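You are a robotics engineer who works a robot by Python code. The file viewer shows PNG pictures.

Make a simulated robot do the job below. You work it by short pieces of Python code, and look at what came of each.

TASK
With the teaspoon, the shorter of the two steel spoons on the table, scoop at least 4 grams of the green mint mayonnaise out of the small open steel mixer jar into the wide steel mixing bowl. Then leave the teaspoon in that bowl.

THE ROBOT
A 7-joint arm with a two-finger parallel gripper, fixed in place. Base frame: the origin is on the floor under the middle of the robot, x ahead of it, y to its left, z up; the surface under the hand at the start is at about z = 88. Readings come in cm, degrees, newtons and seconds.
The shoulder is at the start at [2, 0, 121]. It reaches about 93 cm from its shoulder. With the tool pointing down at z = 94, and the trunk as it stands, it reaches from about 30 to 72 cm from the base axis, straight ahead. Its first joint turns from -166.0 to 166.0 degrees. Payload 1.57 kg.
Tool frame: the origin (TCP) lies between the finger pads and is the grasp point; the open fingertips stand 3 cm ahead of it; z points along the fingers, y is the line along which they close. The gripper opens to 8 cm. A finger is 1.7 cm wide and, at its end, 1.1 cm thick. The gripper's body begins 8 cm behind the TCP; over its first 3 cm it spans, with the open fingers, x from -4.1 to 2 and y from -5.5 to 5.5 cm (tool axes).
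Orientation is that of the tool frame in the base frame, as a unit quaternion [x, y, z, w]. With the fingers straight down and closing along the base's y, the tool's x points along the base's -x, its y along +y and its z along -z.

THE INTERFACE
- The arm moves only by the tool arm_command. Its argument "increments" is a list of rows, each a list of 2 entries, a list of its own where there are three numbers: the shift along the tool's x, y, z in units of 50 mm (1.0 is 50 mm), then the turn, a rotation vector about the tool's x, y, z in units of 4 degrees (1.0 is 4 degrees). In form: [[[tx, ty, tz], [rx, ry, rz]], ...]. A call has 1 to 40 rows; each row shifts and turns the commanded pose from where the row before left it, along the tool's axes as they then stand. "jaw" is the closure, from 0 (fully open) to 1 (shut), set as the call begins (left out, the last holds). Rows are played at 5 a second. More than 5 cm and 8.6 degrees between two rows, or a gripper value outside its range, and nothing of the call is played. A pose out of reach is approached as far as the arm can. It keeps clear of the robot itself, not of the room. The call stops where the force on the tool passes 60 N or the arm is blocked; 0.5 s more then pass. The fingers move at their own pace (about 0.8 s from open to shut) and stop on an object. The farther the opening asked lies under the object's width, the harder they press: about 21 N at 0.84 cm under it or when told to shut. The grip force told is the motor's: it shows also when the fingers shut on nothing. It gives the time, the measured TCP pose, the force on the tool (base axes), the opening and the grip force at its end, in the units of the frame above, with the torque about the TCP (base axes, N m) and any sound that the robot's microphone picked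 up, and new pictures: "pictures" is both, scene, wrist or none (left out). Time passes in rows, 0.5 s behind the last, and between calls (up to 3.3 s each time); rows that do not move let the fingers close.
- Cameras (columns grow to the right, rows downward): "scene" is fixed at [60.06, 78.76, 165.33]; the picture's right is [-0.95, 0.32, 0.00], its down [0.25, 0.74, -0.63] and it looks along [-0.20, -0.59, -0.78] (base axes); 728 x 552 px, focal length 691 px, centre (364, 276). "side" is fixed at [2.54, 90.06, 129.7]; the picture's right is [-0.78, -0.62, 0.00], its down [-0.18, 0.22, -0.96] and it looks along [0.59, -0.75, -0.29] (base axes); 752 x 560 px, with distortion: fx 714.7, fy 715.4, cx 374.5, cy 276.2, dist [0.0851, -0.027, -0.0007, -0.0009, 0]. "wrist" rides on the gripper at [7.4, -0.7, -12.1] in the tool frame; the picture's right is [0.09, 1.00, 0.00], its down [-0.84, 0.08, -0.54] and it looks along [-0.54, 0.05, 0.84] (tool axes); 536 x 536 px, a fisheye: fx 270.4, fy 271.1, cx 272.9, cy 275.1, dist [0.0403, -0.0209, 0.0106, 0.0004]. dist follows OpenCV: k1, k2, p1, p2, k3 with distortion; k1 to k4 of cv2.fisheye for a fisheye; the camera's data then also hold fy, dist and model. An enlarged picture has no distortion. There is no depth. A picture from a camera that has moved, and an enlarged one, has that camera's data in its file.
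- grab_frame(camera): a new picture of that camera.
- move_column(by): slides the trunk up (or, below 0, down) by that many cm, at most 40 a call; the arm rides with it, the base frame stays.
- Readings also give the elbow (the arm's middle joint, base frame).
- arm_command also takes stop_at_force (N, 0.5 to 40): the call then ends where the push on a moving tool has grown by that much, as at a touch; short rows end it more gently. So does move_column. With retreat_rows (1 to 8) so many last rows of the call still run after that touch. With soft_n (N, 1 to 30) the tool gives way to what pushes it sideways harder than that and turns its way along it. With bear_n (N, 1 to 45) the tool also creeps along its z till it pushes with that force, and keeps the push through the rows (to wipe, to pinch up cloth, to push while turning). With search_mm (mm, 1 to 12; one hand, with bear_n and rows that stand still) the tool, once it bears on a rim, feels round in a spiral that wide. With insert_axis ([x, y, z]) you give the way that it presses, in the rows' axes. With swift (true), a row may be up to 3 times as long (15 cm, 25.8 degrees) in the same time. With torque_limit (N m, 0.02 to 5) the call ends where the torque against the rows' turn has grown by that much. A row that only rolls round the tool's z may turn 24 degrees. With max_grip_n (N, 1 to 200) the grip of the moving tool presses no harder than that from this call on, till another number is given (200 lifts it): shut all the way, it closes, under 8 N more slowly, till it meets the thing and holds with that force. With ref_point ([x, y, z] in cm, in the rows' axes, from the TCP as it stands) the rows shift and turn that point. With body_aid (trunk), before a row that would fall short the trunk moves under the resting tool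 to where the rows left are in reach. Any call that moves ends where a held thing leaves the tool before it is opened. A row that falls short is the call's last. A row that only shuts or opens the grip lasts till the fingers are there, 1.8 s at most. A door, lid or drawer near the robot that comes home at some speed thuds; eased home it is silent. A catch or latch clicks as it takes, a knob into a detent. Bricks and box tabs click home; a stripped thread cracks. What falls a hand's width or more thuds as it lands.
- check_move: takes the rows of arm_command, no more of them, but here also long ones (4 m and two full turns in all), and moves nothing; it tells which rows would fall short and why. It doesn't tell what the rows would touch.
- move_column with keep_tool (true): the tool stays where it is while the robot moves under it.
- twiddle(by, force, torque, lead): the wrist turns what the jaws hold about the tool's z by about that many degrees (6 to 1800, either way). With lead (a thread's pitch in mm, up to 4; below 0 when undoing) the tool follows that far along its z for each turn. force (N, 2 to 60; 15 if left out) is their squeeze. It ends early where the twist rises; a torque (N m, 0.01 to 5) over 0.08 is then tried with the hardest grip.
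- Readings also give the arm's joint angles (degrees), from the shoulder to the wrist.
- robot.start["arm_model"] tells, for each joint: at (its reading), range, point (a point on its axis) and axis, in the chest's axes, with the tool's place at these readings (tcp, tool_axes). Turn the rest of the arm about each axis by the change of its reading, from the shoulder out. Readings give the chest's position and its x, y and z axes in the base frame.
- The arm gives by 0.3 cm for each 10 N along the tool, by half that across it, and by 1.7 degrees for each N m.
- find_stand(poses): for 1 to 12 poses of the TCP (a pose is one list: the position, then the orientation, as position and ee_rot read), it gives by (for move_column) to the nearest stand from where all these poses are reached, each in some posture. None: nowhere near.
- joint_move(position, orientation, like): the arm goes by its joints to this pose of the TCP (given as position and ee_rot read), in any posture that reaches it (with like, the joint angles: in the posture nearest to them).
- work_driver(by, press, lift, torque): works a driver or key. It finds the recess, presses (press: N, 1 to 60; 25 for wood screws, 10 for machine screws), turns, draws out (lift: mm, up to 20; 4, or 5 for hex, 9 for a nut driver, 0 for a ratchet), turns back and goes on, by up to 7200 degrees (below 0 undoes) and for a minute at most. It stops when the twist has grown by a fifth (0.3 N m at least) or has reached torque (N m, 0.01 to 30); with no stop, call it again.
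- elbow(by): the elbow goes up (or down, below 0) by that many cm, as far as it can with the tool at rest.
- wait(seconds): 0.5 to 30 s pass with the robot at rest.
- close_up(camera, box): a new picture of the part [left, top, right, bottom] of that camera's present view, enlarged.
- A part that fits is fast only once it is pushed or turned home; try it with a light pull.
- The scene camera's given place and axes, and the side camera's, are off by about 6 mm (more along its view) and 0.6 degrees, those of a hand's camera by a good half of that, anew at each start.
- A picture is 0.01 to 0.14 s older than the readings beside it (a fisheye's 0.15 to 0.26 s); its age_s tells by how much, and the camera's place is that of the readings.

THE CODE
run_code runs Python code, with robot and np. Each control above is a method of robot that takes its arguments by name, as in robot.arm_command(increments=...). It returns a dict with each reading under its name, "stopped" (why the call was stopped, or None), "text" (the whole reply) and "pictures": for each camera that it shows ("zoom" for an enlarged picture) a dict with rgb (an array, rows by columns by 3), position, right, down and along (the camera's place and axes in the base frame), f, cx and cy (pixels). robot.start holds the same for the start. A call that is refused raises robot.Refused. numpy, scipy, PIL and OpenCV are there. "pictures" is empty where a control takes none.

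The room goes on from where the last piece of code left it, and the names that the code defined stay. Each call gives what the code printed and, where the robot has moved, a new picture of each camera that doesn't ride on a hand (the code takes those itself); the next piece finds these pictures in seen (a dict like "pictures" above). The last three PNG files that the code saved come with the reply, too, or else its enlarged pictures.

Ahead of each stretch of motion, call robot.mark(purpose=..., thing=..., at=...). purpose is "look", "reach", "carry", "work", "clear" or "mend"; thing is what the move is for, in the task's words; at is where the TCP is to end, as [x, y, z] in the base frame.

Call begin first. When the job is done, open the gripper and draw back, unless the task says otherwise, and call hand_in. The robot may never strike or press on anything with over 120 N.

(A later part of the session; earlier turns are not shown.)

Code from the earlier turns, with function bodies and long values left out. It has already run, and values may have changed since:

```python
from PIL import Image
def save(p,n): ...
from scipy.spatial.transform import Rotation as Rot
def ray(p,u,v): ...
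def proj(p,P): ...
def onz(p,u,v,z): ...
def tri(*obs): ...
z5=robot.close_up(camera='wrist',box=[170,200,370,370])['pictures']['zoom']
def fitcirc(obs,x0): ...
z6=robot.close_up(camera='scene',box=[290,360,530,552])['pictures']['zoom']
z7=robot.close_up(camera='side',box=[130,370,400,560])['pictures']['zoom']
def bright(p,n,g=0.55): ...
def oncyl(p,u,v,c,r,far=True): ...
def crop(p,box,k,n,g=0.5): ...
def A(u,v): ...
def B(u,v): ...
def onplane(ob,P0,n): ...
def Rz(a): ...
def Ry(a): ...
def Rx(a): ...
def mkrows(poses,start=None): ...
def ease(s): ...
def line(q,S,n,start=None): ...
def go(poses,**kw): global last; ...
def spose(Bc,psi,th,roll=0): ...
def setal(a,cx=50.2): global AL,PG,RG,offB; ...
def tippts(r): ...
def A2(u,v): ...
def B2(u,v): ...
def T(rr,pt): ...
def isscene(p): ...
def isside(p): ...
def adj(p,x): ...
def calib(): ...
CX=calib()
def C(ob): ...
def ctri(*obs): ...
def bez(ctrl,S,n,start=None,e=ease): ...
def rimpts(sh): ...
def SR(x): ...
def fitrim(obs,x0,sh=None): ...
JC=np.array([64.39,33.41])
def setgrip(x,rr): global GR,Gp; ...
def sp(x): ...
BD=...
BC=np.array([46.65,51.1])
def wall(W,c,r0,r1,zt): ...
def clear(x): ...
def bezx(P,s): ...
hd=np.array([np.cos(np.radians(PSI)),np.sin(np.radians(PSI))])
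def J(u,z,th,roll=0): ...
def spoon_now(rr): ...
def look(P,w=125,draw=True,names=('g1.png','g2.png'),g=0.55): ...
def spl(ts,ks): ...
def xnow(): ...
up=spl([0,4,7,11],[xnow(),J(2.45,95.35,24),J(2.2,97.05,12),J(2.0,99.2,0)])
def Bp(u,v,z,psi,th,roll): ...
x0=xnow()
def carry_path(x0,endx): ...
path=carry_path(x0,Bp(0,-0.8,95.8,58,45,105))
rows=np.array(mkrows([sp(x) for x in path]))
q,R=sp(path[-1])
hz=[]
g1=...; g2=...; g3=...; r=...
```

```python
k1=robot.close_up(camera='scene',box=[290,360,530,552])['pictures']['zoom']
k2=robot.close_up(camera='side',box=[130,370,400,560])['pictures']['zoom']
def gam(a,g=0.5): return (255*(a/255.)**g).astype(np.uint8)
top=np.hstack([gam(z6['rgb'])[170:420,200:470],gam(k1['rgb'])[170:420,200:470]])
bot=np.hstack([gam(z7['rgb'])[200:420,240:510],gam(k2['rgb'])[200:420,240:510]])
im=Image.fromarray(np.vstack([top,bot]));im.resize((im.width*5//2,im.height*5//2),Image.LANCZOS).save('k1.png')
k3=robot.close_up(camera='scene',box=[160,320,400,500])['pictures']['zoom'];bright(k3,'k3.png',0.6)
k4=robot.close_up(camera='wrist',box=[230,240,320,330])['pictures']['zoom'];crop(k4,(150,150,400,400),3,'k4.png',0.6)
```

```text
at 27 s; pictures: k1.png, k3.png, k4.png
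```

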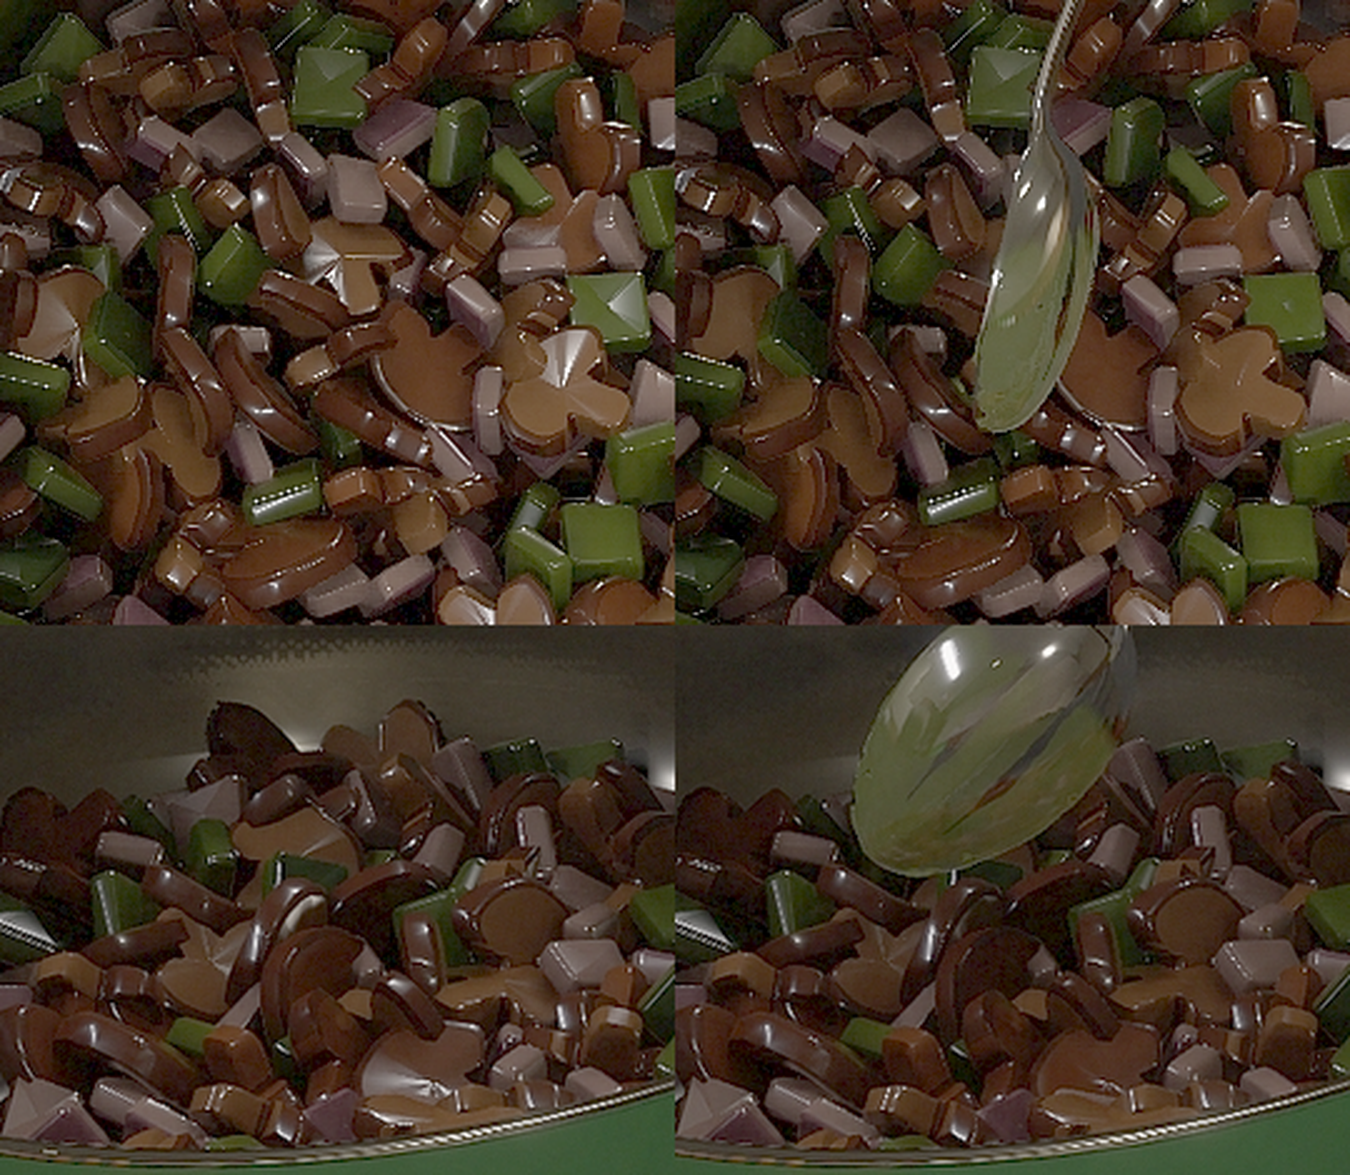

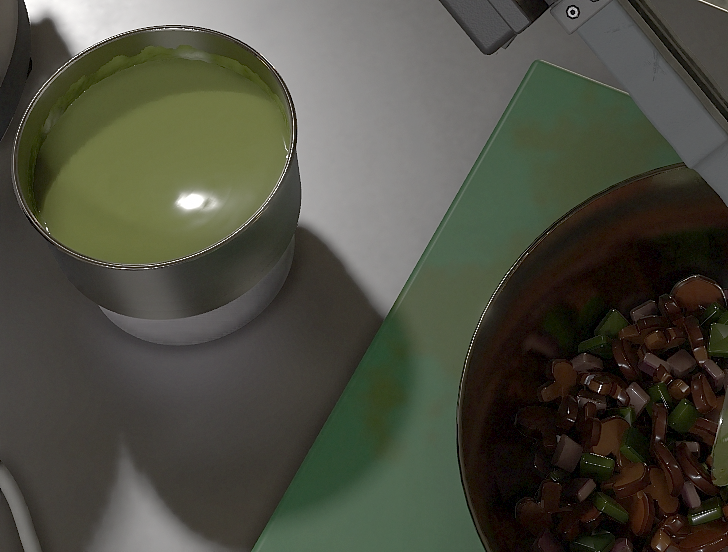

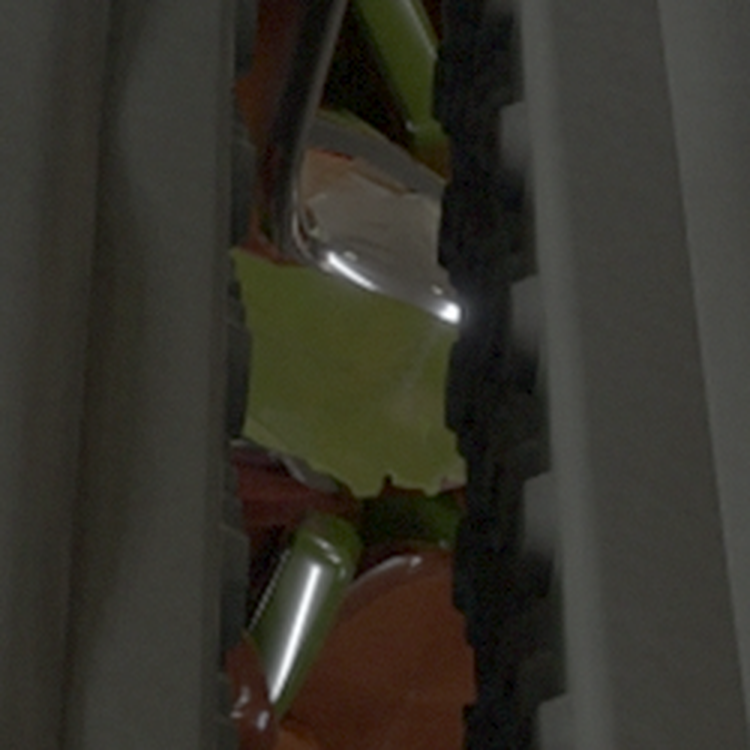

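```python
def back_path(x0):
    c=[x0,Bp(0,-1.0,101.5,56,38,55),np.r_[0.55*JC+0.45*BC,102.5,44,32,5],J(-1.9,101.5,43),J(-1.9,98.6,45)]
    return [bezx(c,ease(i/26)) for i in range(1,27)]
bk=back_path(xnow())
sc=spl([0,5,9,14,19,22,25,29],[bk[-1],J(-1.7,95.4,47),J(-0.8,94.4,45),J(1.0,94.1,38),J(2.5,94.0,33),J(2.45,95.2,24.5),J(2.2,97.0,12),J(2.0,99.2,0)])
for x in bk: print(x,clear(x))
for x in sc: print(np.r_[(x[:2]-JC)@hd,x[2],x[4]],clear(x)[:5])
print(robot.check_move(increments=mkrows([sp(x) for x in bk[1::2]+sc[::2]]))['text'])
rows=np.array(mkrows([sp(x) for x in bk+sc]));print(np.linalg.norm(rows,axis=2).max(0)*[5,4])
```

```text
[ 47.248  50.561  95.898  57.964  44.879 104.135] [18.515 18.263 13.676 93.964 16.382  4.473  7.162]
[ 47.269  50.541  96.176  57.849  44.53  101.633] [18.526 18.258 13.899 94.243 16.663  4.664  7.407]
[47.336 50.474 96.603 57.627 43.979 97.635] [18.471 18.212 14.278 94.673 16.648  4.89   7.88 ]
[47.487 50.322 97.141 57.263 43.256 92.301] [18.239 18.08  14.819 95.219 16.388  5.149  8.641]
[47.759 50.044 97.751 56.721 42.402 85.811] [17.767 17.813 15.435 95.845 15.925  5.446  9.717]
[48.187 49.601 98.393 55.975 41.469 78.379] [17.04  17.366 15.93  96.511 15.647  5.757 11.083]
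[48.793 48.966 99.029 55.01  40.516 70.251] [16.06  16.712 16.126 97.164 15.85   5.863 12.669]
[49.585 48.123 99.628 53.831 39.612 61.698] [14.811 15.84  15.854 97.791 16.533  4.849 14.377]
[ 50.556  47.073 100.161  52.46   38.824  53.006] [13.346 14.715 15.026 98.351 17.552  3.659 16.099]
[ 51.684  45.833 100.61   50.936  38.215  44.461] [11.694 13.394 13.985 98.828 17.736  2.601 17.736]
[ 52.932  44.435 100.96   49.312  37.836  36.331] [ 9.914 11.95  12.922 99.213 17.471  2.221 19.037]
[ 54.257  42.925 101.203  47.646  37.72   28.847] [ 8.115 10.467 11.911 99.471 17.093  2.592 19.677]
[ 55.608  41.357 101.338  46.     37.875  22.188] [ 6.356  9.047 11.024 99.606 16.616  3.637 19.917]
[ 56.932  39.789 101.366  44.434  38.288  16.471] [ 4.769  7.803 10.31  99.636 16.01   5.074 19.646]
[ 58.18   38.281 101.297  42.997  38.921  11.749] [ 3.491  6.837  9.78  99.565 14.146  6.635 19.341]
[ 59.312  36.887 101.141  41.731  39.719   8.009] [ 2.727  6.197  9.401 99.395 12.374  8.153 18.972]
[ 60.296  35.653 100.912  40.659  40.612   5.18 ] [ 2.518  5.837  9.11  99.145 10.821  9.52  18.655]
[ 61.111  34.61  100.626  39.793  41.529   3.149] [ 2.675  5.594  8.737 98.84   9.522 10.678 18.392]
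[ 61.751  33.776 100.302  39.13   42.402   1.778] [ 2.96   5.376  8.322 98.498  8.488 11.601 18.165]
[62.223 33.151 99.958 38.653 43.175  0.915] [ 3.111  5.131  7.955 98.139  7.712 12.288 17.952]
[62.544 32.719 99.615 38.335 43.811  0.418] [ 3.052  4.854  7.622 97.784  7.17  12.753 17.738]
[62.739 32.453 99.293 38.146 44.297  0.162] [ 2.89   4.575  7.322 97.453  6.822 13.024 17.521]
[62.841 32.313 99.012 38.049 44.637  0.049] [ 2.715  4.324  7.063 97.166  6.624 13.151 17.311]
[62.882 32.256 98.792 38.01  44.85   0.009] [ 2.577  4.126  6.861 96.942  6.528 13.192 17.131]
[62.892 32.241 98.65  38.001 44.964  0.001] [ 2.493  3.998  6.731 96.798  6.49  13.192 17.007]
[62.893 32.24  98.6   38.    45.     0.   ] [ 2.465  3.953  6.685 96.747  6.482 13.188 16.962]
[-1.89  98.324 45.208] [ 2.303  3.711  6.43  96.467  6.436]
[-1.863 97.643 45.704] [ 1.963  3.137  5.8   95.778  6.321]
[-1.821 96.781 46.296] [ 1.634  2.481  5.    94.906  6.172]
[-1.765 95.959 46.792] [ 1.504  2.005  4.234 94.075  6.024]
[-1.7 95.4 47. ] [ 1.534  1.783  3.701 93.512  5.911]
[-1.572 95.063 46.823] [ 1.659  1.596  3.333 93.179  5.806]
[-1.352 94.773 46.362] [ 1.87   1.479  2.96  92.896  5.673]
[-1.082 94.546 45.72 ] [ 2.128  1.404  2.619 92.68   5.532]
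[-0.8 94.4 45. ] [ 2.397  1.38   2.351 92.547  5.403]
[-0.489 94.31  43.995] [ 2.69   1.386  2.12  92.476  5.278]
[-0.126 94.238 42.575] [ 3.027  1.379  1.88  92.43   5.143]
[ 0.263 94.18  40.956] [ 3.013  1.348  1.659 92.404  5.011]
[ 0.647 94.135 39.359] [ 2.586  1.306  1.459 92.392  4.893]
[ 1.  94.1 38. ] [ 2.198  1.271  1.28  92.386  4.794]
[ 1.365 94.07  36.98 ] [ 1.807  1.27   1.12  92.379  4.702]
[ 1.764 94.043 36.139] [ 1.389  1.296  0.969 92.371  4.613]
[ 2.129 94.021 35.309] [ 1.003  1.306  0.814 92.367  4.539]
[ 2.396 94.006 34.319] [ 0.713  1.262  0.665 92.37   4.483]
[ 2.5 94.  33. ] [ 0.579  1.114  0.485 92.389  4.463]
[ 2.493 94.204 30.862] [ 0.54   1.003  0.403 92.635  4.497]
[ 2.475 94.676 27.861] [ 0.497  1.035  0.482 93.169  4.575]
[ 2.45 95.2  24.5 ] [ 0.462  1.085  0.594 93.758  4.663]
[ 2.387 95.752 20.541] [ 0.463  1.098  0.665 94.383  4.763]
[ 2.287 96.384 16.054] [ 0.505  1.137  0.738 95.086  4.884]
[ 2.2 97.  12. ] [ 0.551  1.225  0.85  95.757  5.   ]
[ 2.133 97.667  8.147] [ 0.788  1.384  1.007 96.465  5.119]
[ 2.068 98.388  4.242] [ 1.378  1.589  1.182 97.208  5.247]
[ 2.019 98.964  1.216] [ 1.922  1.762  1.28  97.794  5.348]
[ 2.  99.2  0. ] [ 2.149  1.832  1.322 98.03   5.39 ]
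every row is in reach
[1.704 7.936]
at 27 s; pictures: scene, side
```

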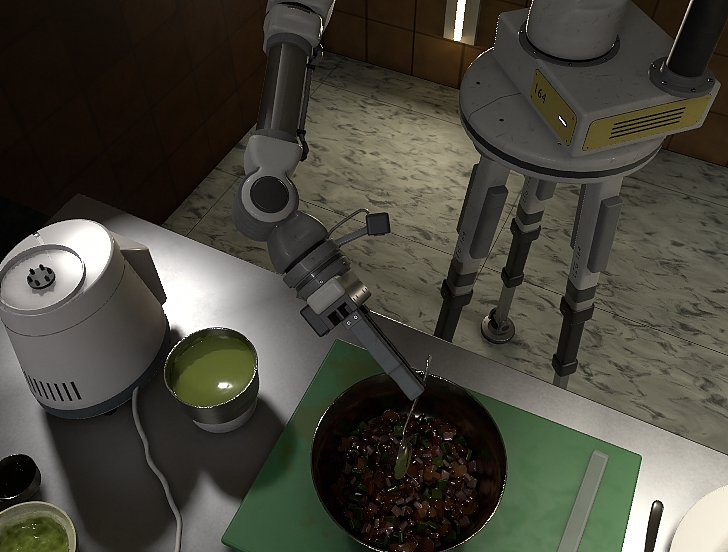

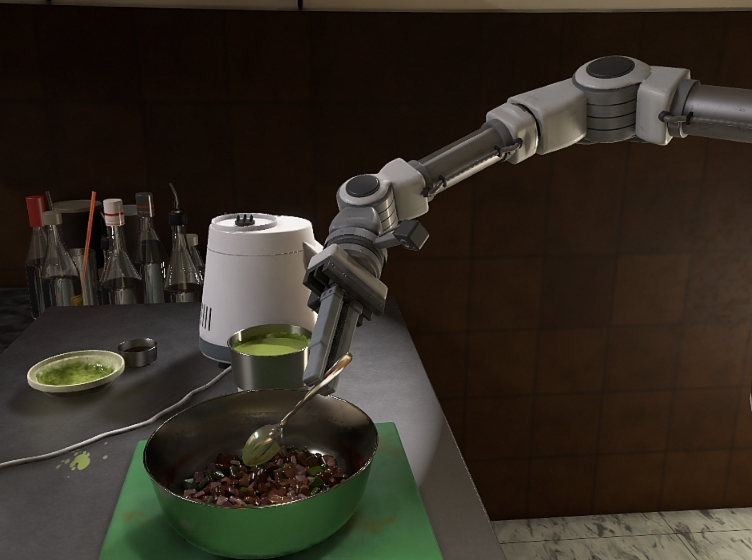

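```python
robot.mark(purpose='carry',thing='teaspoon',at=sp(bk[-1])[0].tolist())
r=go([sp(x) for x in bk])
g1,g2=look(bk[-1][:3]+[-1,-1,1.0],w=140)
k1=robot.close_up(camera='scene',box=[340,425,460,515])['pictures']['zoom'];bright(k1,'k1.png',0.5)
```

```text
t: 32.3
position: [58.03, 29.17, 106.51]
ee_rot: [-0.391, 0.914, -0.111, 0.003]
force: [0.4, 0.1, -0.8]
wrist_torque: [-0.01, 0.0, 0.02]
gripper_width: 0.65
grip_force: 20.5
joint angles: [-13.0, 60.8, 42.2, 59.5, -49.8, 77.9, 7.2]
elbow: [33.21, 9.62, 136.46]
joints allow a turn about the tool's z of: [200.0, -180.0]
trunk travel left (down, up): [-39.0, 9.0]
chest position: [-0.06, -0.13, 121.11]
chest axes: [[1.0, 0.0, 0.0], [0.0, 1.0, 0.0001], [0.0, -0.0001, 1.0]]
err [-0.101 -0.117 -0.028] [ 0.295 -0.152  0.089]
at 33 s; pictures: scene, side, g1.png, g2.png, k1.png
```

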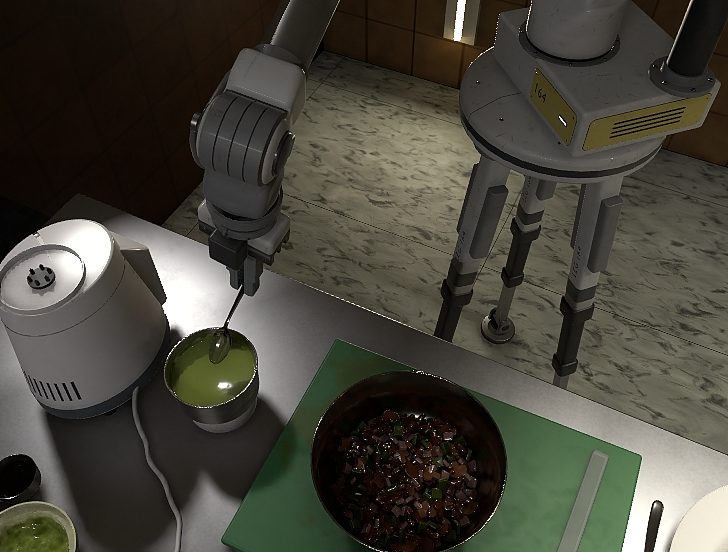

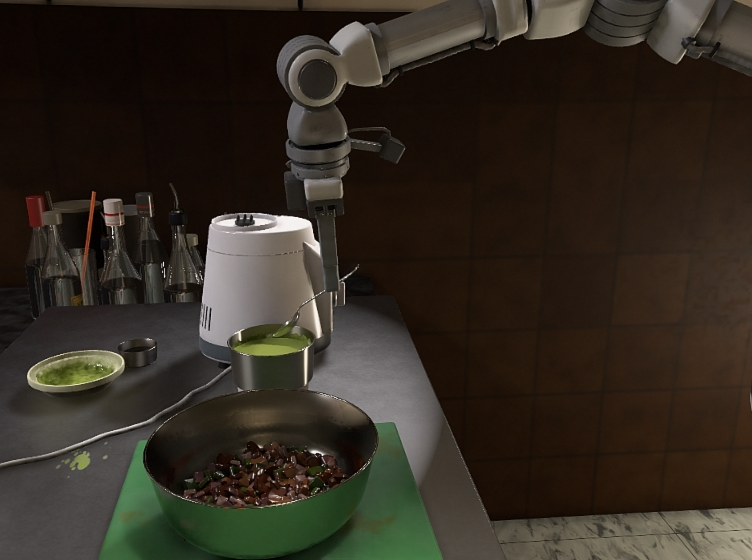

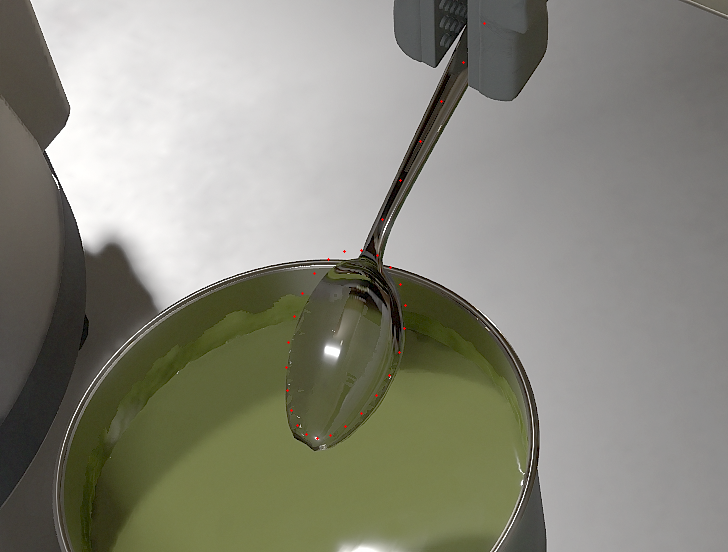

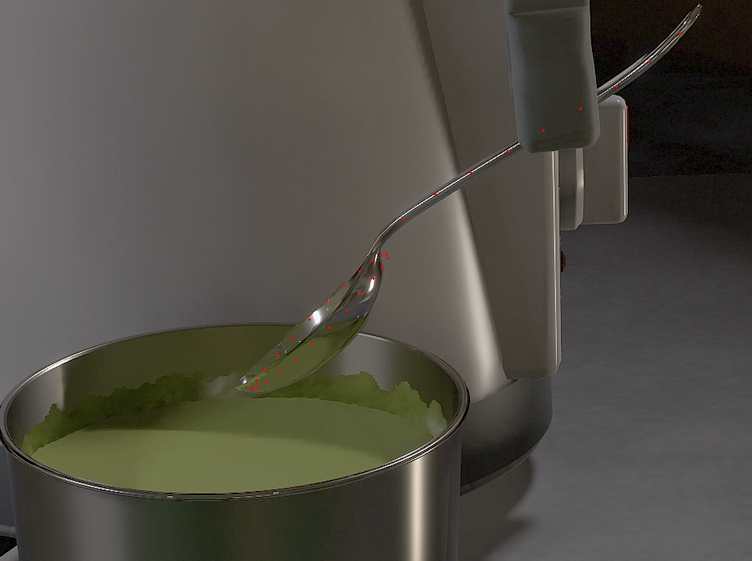

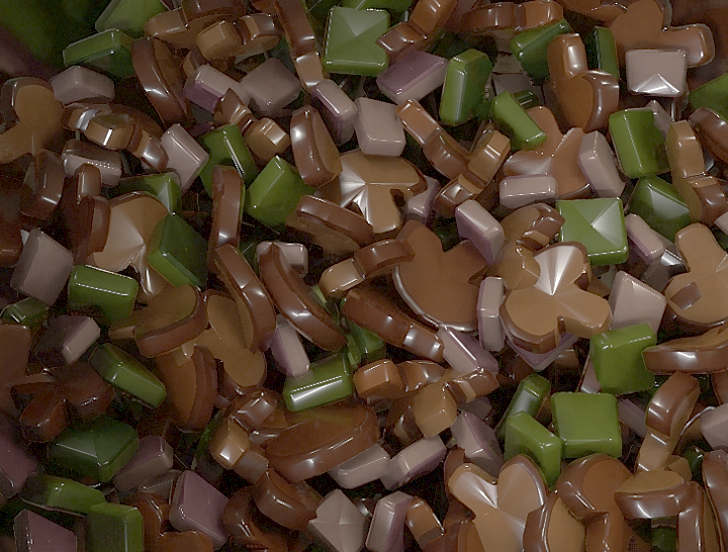

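```python
def scoop_path(x0):
    return spl([0,5,9,14,19,22,25,29],[x0,J(-1.7,95.4,47),J(-0.8,94.4,45),J(1.0,94.1,38),J(2.4,94.0,33.2),J(2.35,95.2,24.7),J(2.1,97.0,12),J(1.95,99.2,0)])
sc=scoop_path(xnow())
robot.mark(purpose='work',thing='green mint mayonnaise in the mixer jar',at=sp(sc[-1])[0].tolist())
r=go([sp(x) for x in sc])
g1,g2=look(np.r_[JC,97.5],w=122,draw=False)
g3=robot.close_up(camera='wrist',box=[230,235,320,325])['pictures']['zoom'];bright(g3,'g3.png',0.6)
sc2=(g1,g2,r)
```

```text
t: 39.0
position: [58.06, 29.29, 100.96]
ee_rot: [-0.326, 0.871, -0.006, 0.366]
force: [-0.1, 0.7, 0.1]
wrist_torque: [-0.03, 0.02, -0.02]
gripper_width: 0.15
grip_force: 20.6
joint angles: [-9.8, 47.3, 26.6, 104.6, -125.0, 24.4, 98.9]
elbow: [30.07, 6.13, 143.04]
joints allow a turn about the tool's z of: [140.0, -320.0]
trunk travel left (down, up): [-39.0, 9.0]
chest position: [0.06, 0.05, 120.95]
chest axes: [[1.0, 0.0, 0.0], [0.0, 1.0, 0.0], [0.0, 0.0, 1.0]]
err [-0.023  0.04   0.056] [ 0.002  0.257 -0.035]
at 40 s; pictures: scene, side, g1.png, g2.png, g3.png
```

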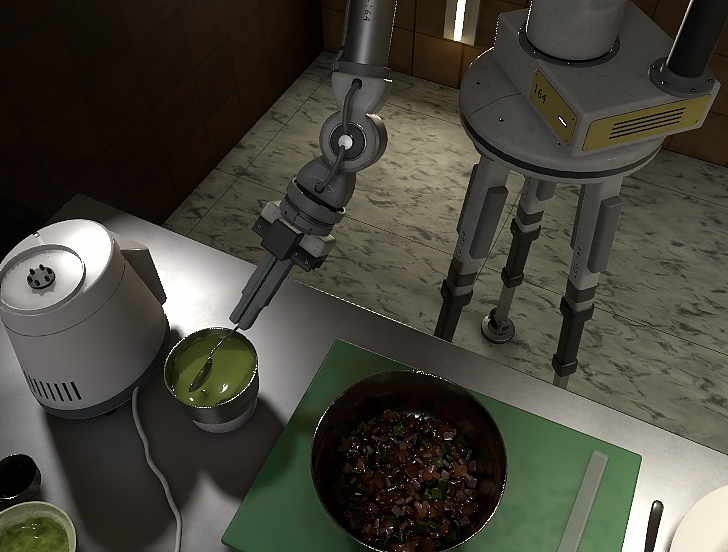

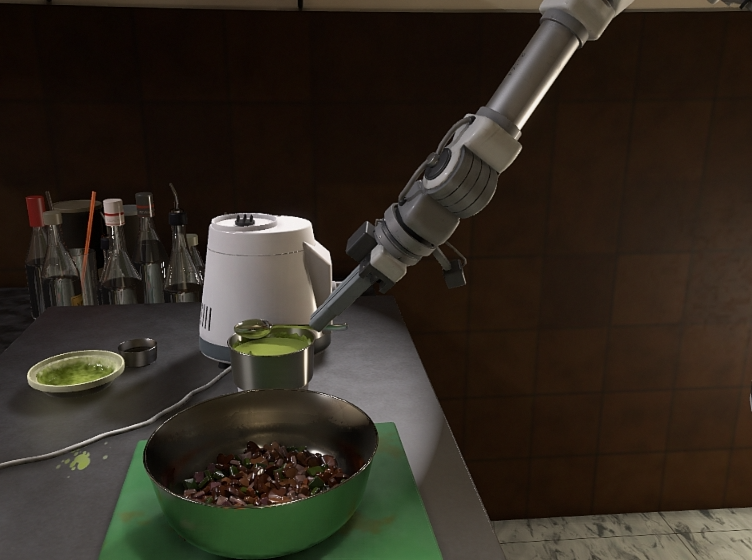

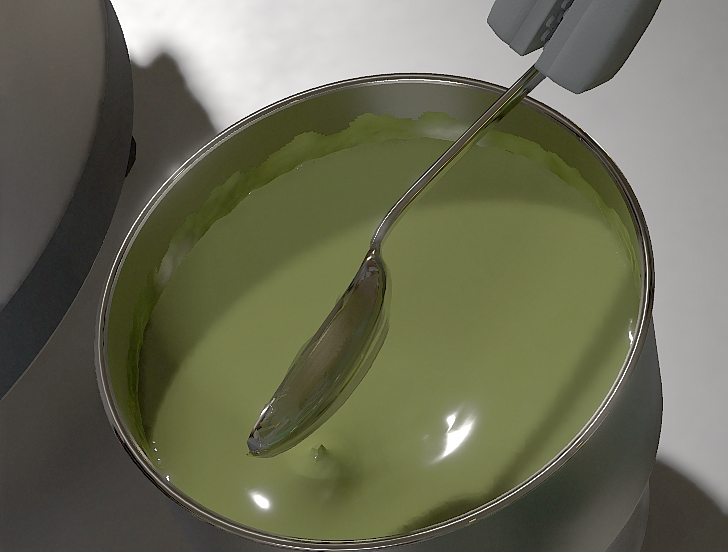

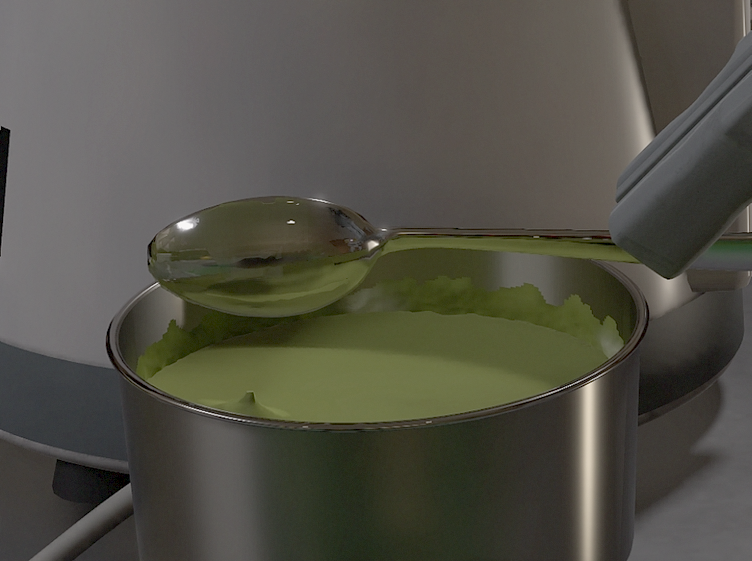

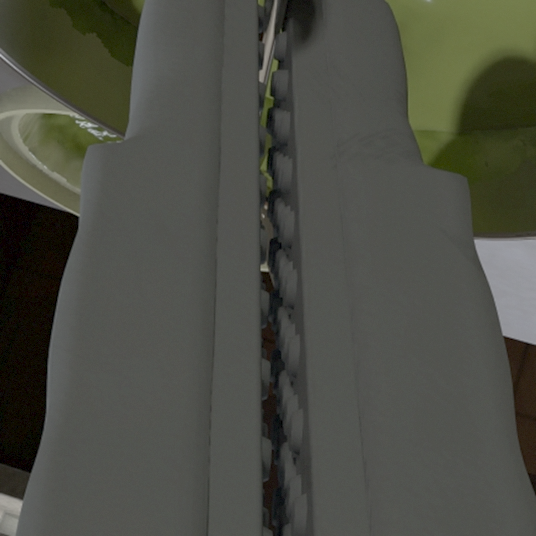

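```python
m1=robot.close_up(camera='scene',box=[170,300,290,400])['pictures']['zoom'];bright(m1,'m1.png',0.55)
m2=robot.close_up(camera='side',box=[228,280,353,373])['pictures']['zoom'];crop(m2,(0,180,752,380),2,'m2.png',0.55)
m3=robot.close_up(camera='wrist',box=[230,185,320,275])['pictures']['zoom'];bright(m3,'m3.png',0.6)
```

```text
at 43 s; pictures: m1.png, m2.png, m3.png
```

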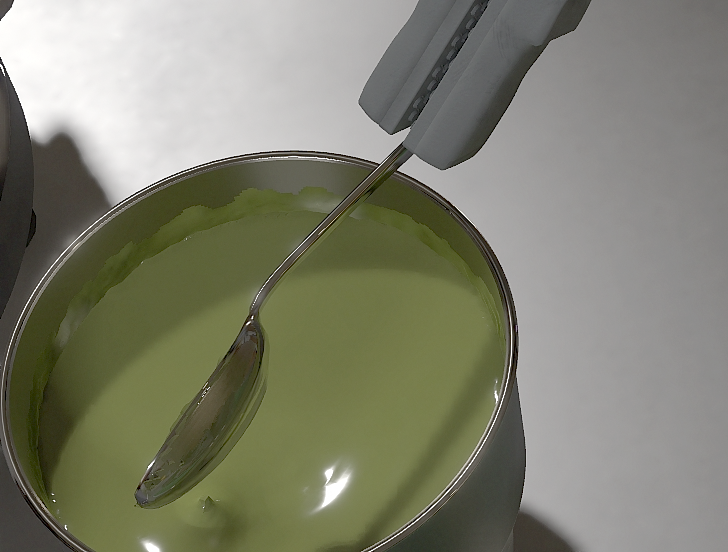

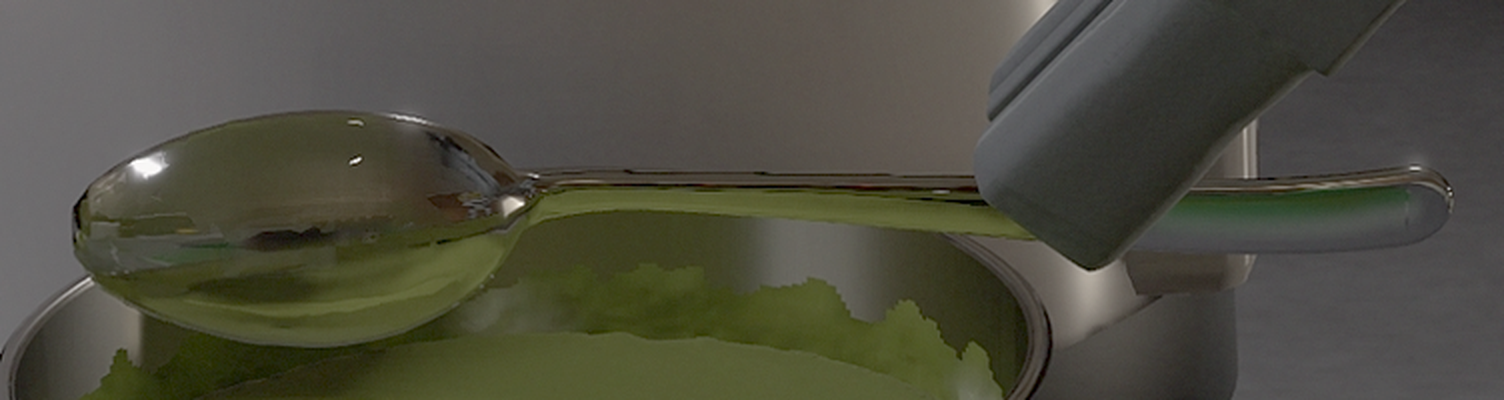

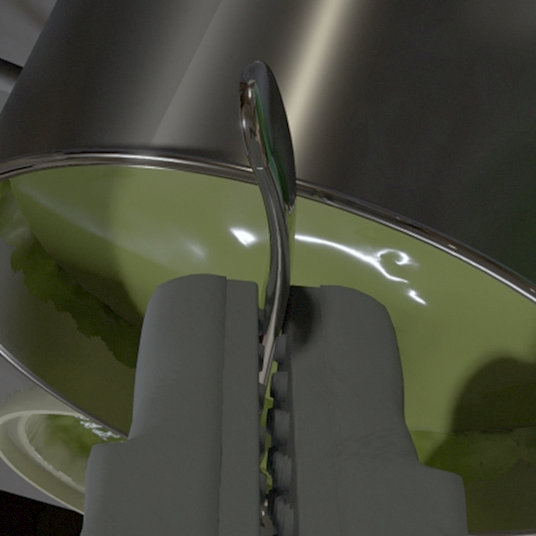

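```python
def M2(u,v): return (m2,u/2,180+v/2)
tip=ctri((m1,138,499),M2(74,232));neck=ctri((m1,254,310),M2(535,192));end=ctri(M2(1452,205),(m3,245,98))
print(tip,neck,end)
Rn=Rot.from_quat(r['ee_rot']);pn=np.array(r['position'])
for P in (tip,neck,end): print(Rn.inv().apply(P[0]-pn))
print('finger fwd corners',ctri((m1,390,134),M2(988,120)),T(r,[-.85,-.2,3]))
print(proj(adj(m1,CX),[T(r,[-.85,-.2,3]),T(r,[-.85,.2,3]),T(r,[.85,0,3])]))
print((proj(adj(m2,CX),[T(r,[-.85,-.2,3]),T(r,[-.85,.2,3]),T(r,[.85,0,3]),T(r,[.85,1.2,3])])-[0,180])*2)
print(proj(m3,[T(r,[.85,-.15,3]),T(r,[.85,.15,3])]))
ny=Rn.apply([0,1,0])
for uv in [(800,172),(800,222),(970,177),(970,236),(1200,180),(1200,253),(1300,178),(1300,252)]:
    print(uv,Rn.inv().apply(onplane(C(M2(*uv)),pn,ny)-pn))
print('earlier tip',ctri((sc2[0],250,450),(sc2[1],148,258)))
o5=[((m1,138,499),0),(M2(74,232),0)]+[((m1,)+u,1) for u in [(160,463),(190,424),(220,378),(242,340)]]+[(M2(*u),1) for u in [(130,160),(220,123),(330,110),(430,122),(490,155)]]+[(M2(*u),-1) for u in [(130,305),(220,337),(320,346),(420,325),(490,280)]]
x5,e=fitrim(o5,[65.7,35,98.5,27,3,78],sh=[2.25,1.4,0.18]);print(x5,e)
```

```text
(array([67.162, 36.926, 98.392]), [0.02, 0.02]) (array([64.17 , 33.362, 98.493]), [0.04, 0.04]) (array([57.158, 27.182, 98.162]), [0.01, 0.01])
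[-7.47   1.517  9.469]
[-3.939  0.373  6.659]
[ 3.451 -0.453  0.986]
finger fwd corners (array([60.603, 30.422, 99.24 ]), [0.01, 0.01]) [60.541 30.305 99.354]
[[390.901 126.16 ]
 [405.188 137.755]
 [436.76  114.349]]
[[1000.369  107.056]
 [ 995.352  129.413]
 [1128.721  210.114]
 [1115.113  278.653]]
[[251.917 288.643]
 [280.453 291.133]]
(800, 172) [-1.957  0.     4.906]
(800, 222) [-1.58  0.    5.41]
(970, 177) [-0.62   0.     3.773]
(970, 236) [-0.169  0.     4.363]
(1200, 180) [1.156 0.    2.207]
(1200, 253) [1.724 0.    2.928]
(1300, 178) [1.901 0.    1.496]
(1300, 252) [2.48  0.    2.221]
earlier tip (array([67.079, 37.031, 98.466]), [0.0, 0.0])
[65.51  35.44  98.388 44.067 -0.242 76.056] 0.11468955791197312
at 43 s; pictures: none, as the robot has not moved
```

```python
setgrip(np.array([65.55,35.16,98.46,47.0,-0.2,76.0]),r)
print(Gp,GR.as_matrix())
FP=np.array([[x,y*(1.2 if z>0.4 else np.interp(z,[-8,0.4],[2.3,1.7])),z] for x in np.linspace(-.85,.85,5) for y in (-1,0,1) for z in np.linspace(-8,3,67)])
WR=np.array([[5.5*np.cos(a),5.5*np.sin(a),z] for a in np.linspace(0,6.28,12) for z in (-14,-18,-22.5,-27)])
def body(x):
    q,R=sp(x);W=q+R.apply(np.vstack([BD,WR]))
    out=np.maximum((68.2-W[:,0]-W[:,1])/2**.5,0)
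    return round(np.hypot(out,np.maximum(W[:,2]-89.1,0)).min(),1),round(wall(W,JC,0,5.4,96.7),1)
PSI=78;hd=np.array([np.cos(np.radians(PSI)),np.sin(np.radians(PSI))])
x0=xnow();K0=J(-1.0,99.0,45,5)
c=[x0,x0+[0,0,2.5,3,6,-6],J(0,101,36,15),K0]
ro=[bezx(c,ease(i/22)) for i in range(1,23)]
for x in ro: print(x,clear(x)[:5],body(x))
def scoop_path(x0):
    return spl([0,6,11,16,21,25,29,34],[x0,J(-0.7,95.5,46,5),J(0.1,94.55,44,5),J(1.4,94.3,40.5,5),J(2.5,94.2,37.5,5),J(2.45,95.3,29,3),J(2.1,97.1,16,1),J(1.7,100.2,0)])
sc=scoop_path(K0)
for x in sc: print(np.r_[(x[:2]-JC)@hd,x[2],x[4]],clear(x)[:5],body(x))
print(robot.check_move(increments=mkrows([sp(x) for x in ro+sc[1::2]]))['text'])
rows=np.array(mkrows([sp(x) for x in ro+sc]));print(np.linalg.norm(rows,axis=2).max(0)*[5,4])
for x in (K0,sc[-1]):
    q,R=sp(x);print(q,R.apply([0,0,1]),q+R.apply([7.4,-.7,-12.1]),q+R.apply([0,0,-22.5]))
```

```text
[-9.392  2.814 -0.818] [[-0.775  0.19   0.602]
 [-0.616 -0.013 -0.788]
 [-0.142 -0.982  0.127]]
[65.581 35.124 98.382 47.093 -0.263 75.697] [ 1.353  1.492  1.421 96.948  6.792] (np.float64(12.9), np.float64(12.6))
[65.579 35.122 98.508 47.285  0.084 75.313] [ 1.44   1.659  1.555 97.075  6.804] (np.float64(13.1), np.float64(12.7))
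[65.572 35.111 98.699 47.678  0.721 74.533] [ 1.582  1.925  1.779 97.269  6.818] (np.float64(13.4), np.float64(12.9))
[65.555 35.087 98.938 48.354  1.72  73.192] [ 1.77   2.28   2.091 97.513  6.826] (np.float64(13.9), np.float64(13.2))
[65.524 35.041 99.202 49.393  3.153 71.125] [ 1.99   2.711  2.48  97.786  6.815] (np.float64(14.5), np.float64(13.4))
[65.475 34.968 99.474 50.853  5.071 68.213] [ 2.228  3.199  2.932 98.058  6.783] (np.float64(15.2), np.float64(13.6))
[65.406 34.863 99.733 52.753  7.494 64.401] [ 2.471  3.717  3.431 98.31   6.727] (np.float64(16.0), np.float64(13.7))
[65.317 34.726 99.963 55.068 10.398 59.717] [ 2.711  4.243  3.962 98.543  6.647] (np.float64(16.5), np.float64(13.8))
[ 65.21   34.558 100.149  57.73   13.721  54.273] [ 2.944  4.751  4.506 98.719  6.547] (np.float64(16.5), np.float64(13.9))
[ 65.089  34.362 100.283  60.634  17.36   48.254] [ 3.133  5.21   5.046 98.833  6.434] (np.float64(16.5), np.float64(13.9))
[ 64.959  34.145 100.356  63.643  21.188  41.905] [ 3.3    5.58   5.546 98.877  6.32 ] (np.float64(16.3), np.float64(13.7))
[ 64.827  33.914 100.367  66.611  25.057  35.501] [ 3.464  5.845  5.921 98.859  6.205] (np.float64(16.2), np.float64(13.5))
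[ 64.697  33.679 100.317  69.392  28.819  29.32 ] [ 3.611  5.868  6.152 98.751  6.103] (np.float64(16.0), np.float64(13.3))
[ 64.577  33.447 100.212  71.86   32.336  23.616] [ 3.725  5.787  6.318 98.598  6.019] (np.float64(15.3), np.float64(13.1))
[ 64.47   33.227 100.062  73.921  35.494  18.594] [ 3.845  5.665  6.421 98.385  5.951] (np.float64(14.7), np.float64(13.0))
[64.381 33.026 99.878 75.526 38.212 14.388] [ 3.969  5.509  6.465 98.153  5.893] (np.float64(14.3), np.float64(12.9))
[64.31  32.85  99.676 76.67  40.446 11.056] [ 4.09   5.333  6.457 97.917  5.842] (np.float64(13.9), np.float64(12.9))
[64.257 32.703 99.474 77.398 42.19   8.574] [ 3.891  5.151  6.411 97.678  5.784] (np.float64(13.6), np.float64(12.9))
[64.221 32.586 99.288 77.791 43.472  6.855] [ 3.695  4.982  6.345 97.466  5.733] (np.float64(13.4), np.float64(12.9))
[64.198 32.501 99.136 77.955 44.337  5.77 ] [ 3.543  4.842  6.277 97.298  5.692] (np.float64(13.2), np.float64(12.9))
[64.186 32.45  99.036 77.997 44.835  5.185] [ 3.446  4.749  6.226 97.188  5.664] (np.float64(13.1), np.float64(12.9))
[64.182 32.432 99.    78.    45.     5.   ] [ 3.412  4.715  6.207 97.149  5.655] (np.float64(13.1), np.float64(12.9))
[-0.989 98.78  45.074] [ 3.296  4.537  5.996 96.927  5.624] (np.float64(12.9), np.float64(12.8))
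[-0.957 98.218 45.259] [ 3.023  4.099  5.458 96.362  5.547] (np.float64(12.4), np.float64(12.6))
[-0.908 97.462 45.5  ] [ 2.723  3.568  4.734 95.602  5.444] (np.float64(11.6), np.float64(12.3))
[-0.847 96.658 45.741] [ 2.515  3.112  3.966 94.794  5.338] (np.float64(10.9), np.float64(12.0))
[-0.776 95.955 45.926] [ 2.459  2.73   3.292 94.088  5.25 ] (np.float64(10.2), np.float64(11.6))
[-0.7 95.5 46. ] [ 2.517  2.428  2.845 93.631  5.202] (np.float64(9.8), np.float64(11.3))
[-0.599 95.233 45.873] [ 2.615  2.256  2.552 93.367  5.191] (np.float64(9.5), np.float64(11.1))
[-0.458 95.    45.54 ] [ 2.75   2.116  2.261 93.14   5.198] (np.float64(9.2), np.float64(10.9))
[-0.287 94.806 45.071] [ 2.912  2.007  1.987 92.953  5.221] (np.float64(8.9), np.float64(10.7))
[-0.098 94.654 44.534] [ 3.092  1.936  1.742 92.812  5.258] (np.float64(8.7), np.float64(10.5))
[ 0.1  94.55 44.  ] [ 3.255  1.9    1.544 92.717  5.307] (np.float64(8.4), np.float64(10.3))
[ 0.324 94.478 43.414] [ 3.019  1.889  1.377 92.656  5.373] (np.float64(8.3), np.float64(10.2))
[ 0.586 94.419 42.712] [ 2.737  1.893  1.23  92.61   5.457] (np.float64(8.1), np.float64(10.0))
[ 0.866 94.371 41.953] [ 2.436  1.902  1.103 92.577  5.554] (np.float64(7.9), np.float64(9.8))
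[ 1.144 94.332 41.196] [ 2.138  1.911  0.992 92.553  5.655] (np.float64(7.7), np.float64(9.7))
[ 1.4 94.3 40.5] [ 1.863  1.919  0.937 92.535  5.752] (np.float64(7.5), np.float64(9.5))
[ 1.667 94.271 39.927] [ 1.581  1.942  0.953 92.518  5.859] (np.float64(7.4), np.float64(9.4))
[ 1.959 94.244 39.437] [ 1.276  1.983  0.99  92.501  5.98 ] (np.float64(7.3), np.float64(9.2))
[ 2.227 94.221 38.934] [ 0.995  2.014  1.008 92.489  6.09 ] (np.float64(7.1), np.float64(9.1))
[ 2.424 94.206 38.32 ] [ 0.783  2.007  0.987 92.487  6.169] (np.float64(7.0), np.float64(9.0))
[ 2.5 94.2 37.5] [ 0.686  1.923  0.9   92.499  6.196] (np.float64(6.8), np.float64(9.0))
[ 2.496 94.308 36.116] [ 0.655  1.83   0.815 92.637  6.203] (np.float64(6.6), np.float64(9.0))
[ 2.486 94.579 34.057] [ 0.617  1.792  0.786 92.95   6.215] (np.float64(6.4), np.float64(9.0))
[ 2.47  94.936 31.594] [ 0.578  1.788  0.788 93.354  6.192] (np.float64(6.1), np.float64(9.1))
[ 2.45 95.3  29.  ] [ 0.545  1.78   0.785 93.77   6.171] (np.float64(5.9), np.float64(9.2))
[ 2.399 95.676 26.128] [ 0.541  1.755  0.76  94.207  6.147] (np.float64(5.6), np.float64(9.3))
[ 2.306 96.111 22.828] [ 0.578  1.736  0.742 94.7    6.122] (np.float64(5.2), np.float64(9.4))
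[ 2.198 96.591 19.364] [ 0.635  1.757  0.761 95.245  6.104] (np.float64(4.9), np.float64(9.5))
[ 2.1 97.1 16. ] [ 0.691  1.837  0.839 95.802  6.098] (np.float64(4.7), np.float64(9.5))
[ 2.005 97.754 12.272] [ 0.903  2.019  1.032 96.509  6.109] (np.float64(4.5), np.float64(9.4))
[ 1.899 98.564  8.045] [ 1.544  2.286  1.309 97.363  6.134] (np.float64(4.1), np.float64(9.2))
[ 1.801 99.358  4.084] [ 2.305  2.568  1.595 98.179  6.164] (np.float64(3.7), np.float64(9.1))
[ 1.728 99.961  1.148] [ 2.911  2.785  1.815 98.791  6.188] (np.float64(3.3), np.float64(8.9))
[  1.7 100.2   0. ] [ 3.155  2.873  1.903 99.03   6.199] (np.float64(3.2), np.float64(8.8))
would fall short: row 27, 28, 29, 30, 31, 32, 33, 34, 35, 36, 37, 38, 39 (row 27: joint 5 at its end (1 is at the shoulder); short by 0.6 cm and 1.0 degrees; another posture of the arm reaches the last pose; with body_aid the robot looks for a place from which the rows are in reach)
[0.779 8.927]
[ 59.905  26.139 105.339] [ 0.876  0.291 -0.385] [ 52.734  17.096 113.612] [ 40.202  19.587 114.003]
[60.038 26.471 99.482] [0.896 0.425 0.127] [52.423 14.636 97.581] [39.878 16.897 96.624]
at 47 s; pictures: scene, side
```

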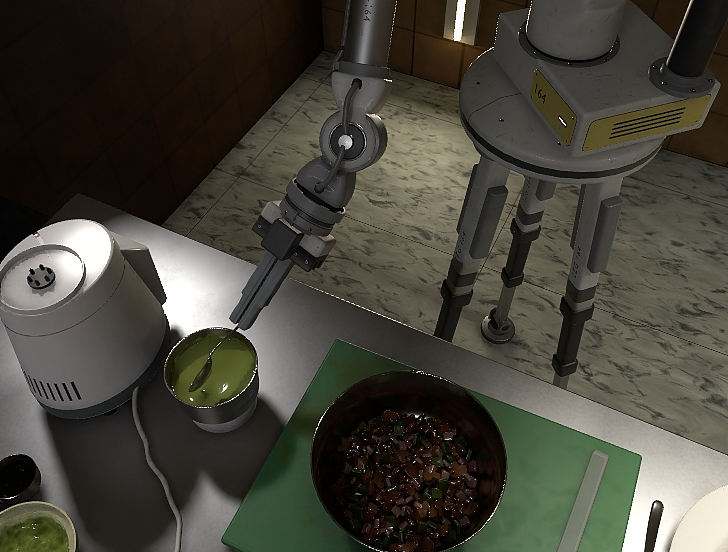

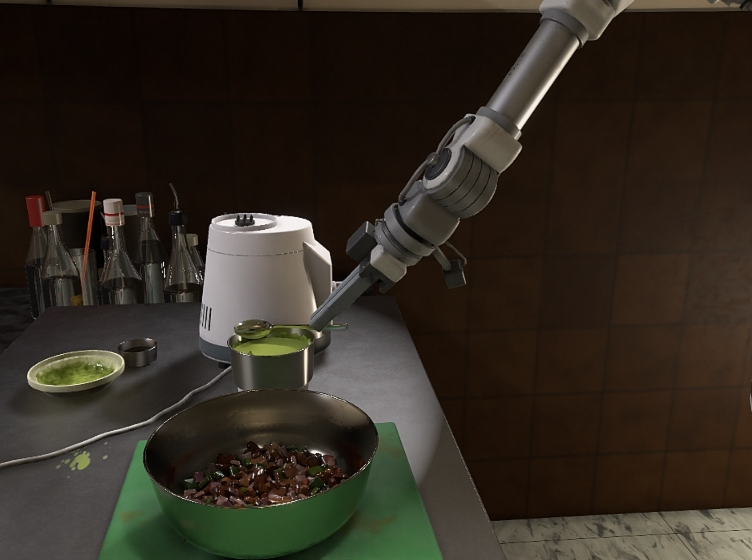

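```python
n2=robot.close_up(camera='side',box=[228,280,353,373])['pictures']['zoom']
im=Image.fromarray(np.vstack([gam(m2['rgb'],.55)[180:380],gam(n2['rgb'],.55)[180:380]]));im.resize((1504,800),Image.LANCZOS).save('m2.png')
def setpsi(a):
    global PSI,hd
    PSI=a;hd=np.array([np.cos(np.radians(PSI)),np.sin(np.radians(PSI))])
def scoop_path(x0):
    return spl([0,6,11,16,21,25,29,34],[x0,J(-0.7,95.5,44,3),J(0.1,94.55,42.5,3),J(1.4,94.27,39,3),J(2.45,94.17,36,3),J(2.4,95.3,27.5,2),J(2.1,97.1,15,1),J(1.7,100.2,0)])
def carry_path(x0):
    return spl([0,5,12,18,26,33],[x0,np.r_[0.7*x0[:2]+0.3*BC,101.3,PSI+3,0,0],Bp(0.7,-3.5,101.3,PSI+6,3,2),Bp(0.3,-0.8,99.2,PSI+6,20,27),Bp(0,0,96.8,PSI+2,33,74),Bp(0,0,95.8,PSI,36,105)])
def reor(x0,lead,n=26):
    K0=J(-1.0,99.0,43,3)
    c=[x0,x0+[0,0,2.5,lead*(PSI-x0[3]),4,-3],J(0,101,34,22)+[0,0,0,6*lead,0,0],K0]
    return [bezx(c,ease(i/n)) for i in range(1,n+1)]
for psi,lead in [(78,1.0),(85,0.5),(85,1.0),(92,0.5),(92,1.0),(62,0.2)]:
    setpsi(psi);ro=reor(xnow(),lead);sc=scoop_path(ro[-1]);ca=carry_path(sc[-1])
    pp=ro[1::2]+sc[3::3]+ca[2::3]
    rows=np.array(mkrows([sp(x) for x in ro+sc+ca]))
    print(psi,lead,np.linalg.norm(rows,axis=2).max(0)*[5,4],np.min([clear(x) for x in ro+sc+ca],0),np.min([body(x) for x in ro+sc+ca],0),robot.check_move(increments=mkrows([sp(x) for x in pp]))['text'])
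```

```text
78 1.0 [2.236 6.878] [ 0.559  1.473  0.513 92.488  5.191  2.312  4.129] [3.2 8.8] would fall short: row 12, 13, 14, 15, 16, 17, 18, 19, 20, 21, 22, 23, 24, 25, 26, 27, 28, 29, 30 (row 12: joint 5 at its end (1 is at the shoulder); short by 0.2 cm and 3.0 degrees; another posture of the arm reaches the last pose; with body_aid the robot looks for a place from which the rows are in reach)
85 0.5 [2.219 7.426] [ 0.559  1.473  0.513 92.488  5.106  2.42   4.65 ] [3.2 8.8] would fall short: row 12, 13, 14, 15, 16, 17, 18, 19, 20, 21, 22, 23, 24, 25, 26, 27, 28, 29, 30, 31 (row 12: joint 2, 5 at its end (1 is at the shoulder); short by 0.4 cm and 3.0 degrees; another posture of the arm reaches the last pose; with body_aid the robot looks for a place from which the rows are in reach)
85 1.0 [2.219 6.985] [ 0.559  1.473  0.513 92.488  5.106  2.42   4.65 ] [3.2 8.8] would fall short: row 12, 13, 14, 15, 16, 17, 18, 19, 20, 21, 22, 23, 24, 25, 26, 27, 28, 29, 30, 31 (row 12: joint 2, 5 at its end (1 is at the shoulder); short by 0.3 cm and 3.0 degrees; another posture of the arm reaches the last pose; with body_aid the robot looks for a place from which the rows are in reach)
92 0.5 [2.206 7.692] [ 0.559  1.473  0.513 92.488  4.468  2.497  5.085] [3.1 8.8] would fall short: row 17, 18, 19, 20, 21, 22, 23, 24, 25, 26, 27, 28, 29, 30 (row 17: joint 2, 5 at its end (1 is at the shoulder); short by 0.7 cm and 2.0 degrees; another posture of the arm reaches the last pose; with body_aid the robot looks for a place from which the rows are in reach)
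92 1.0 [2.206 7.167] [ 0.559  1.473  0.513 92.488  4.468  2.497  5.085] [3.1 8.8] would fall short: row 17, 18, 19, 20, 21, 22, 23, 24, 25, 26, 27, 28, 29, 30 (row 17: joint 2, 5 at its end (1 is at the shoulder); short by 0.7 cm and 2.0 degrees; another posture of the arm reaches the last pose; with body_aid the robot looks for a place from which the rows are in reach)
62 0.2 [2.287 6.878] [ 0.559  1.473  0.513 92.488  5.294  2.014  2.431] [2.7 8.8] every row is in reach
at 51 s; pictures: scene, side, m2.png
```

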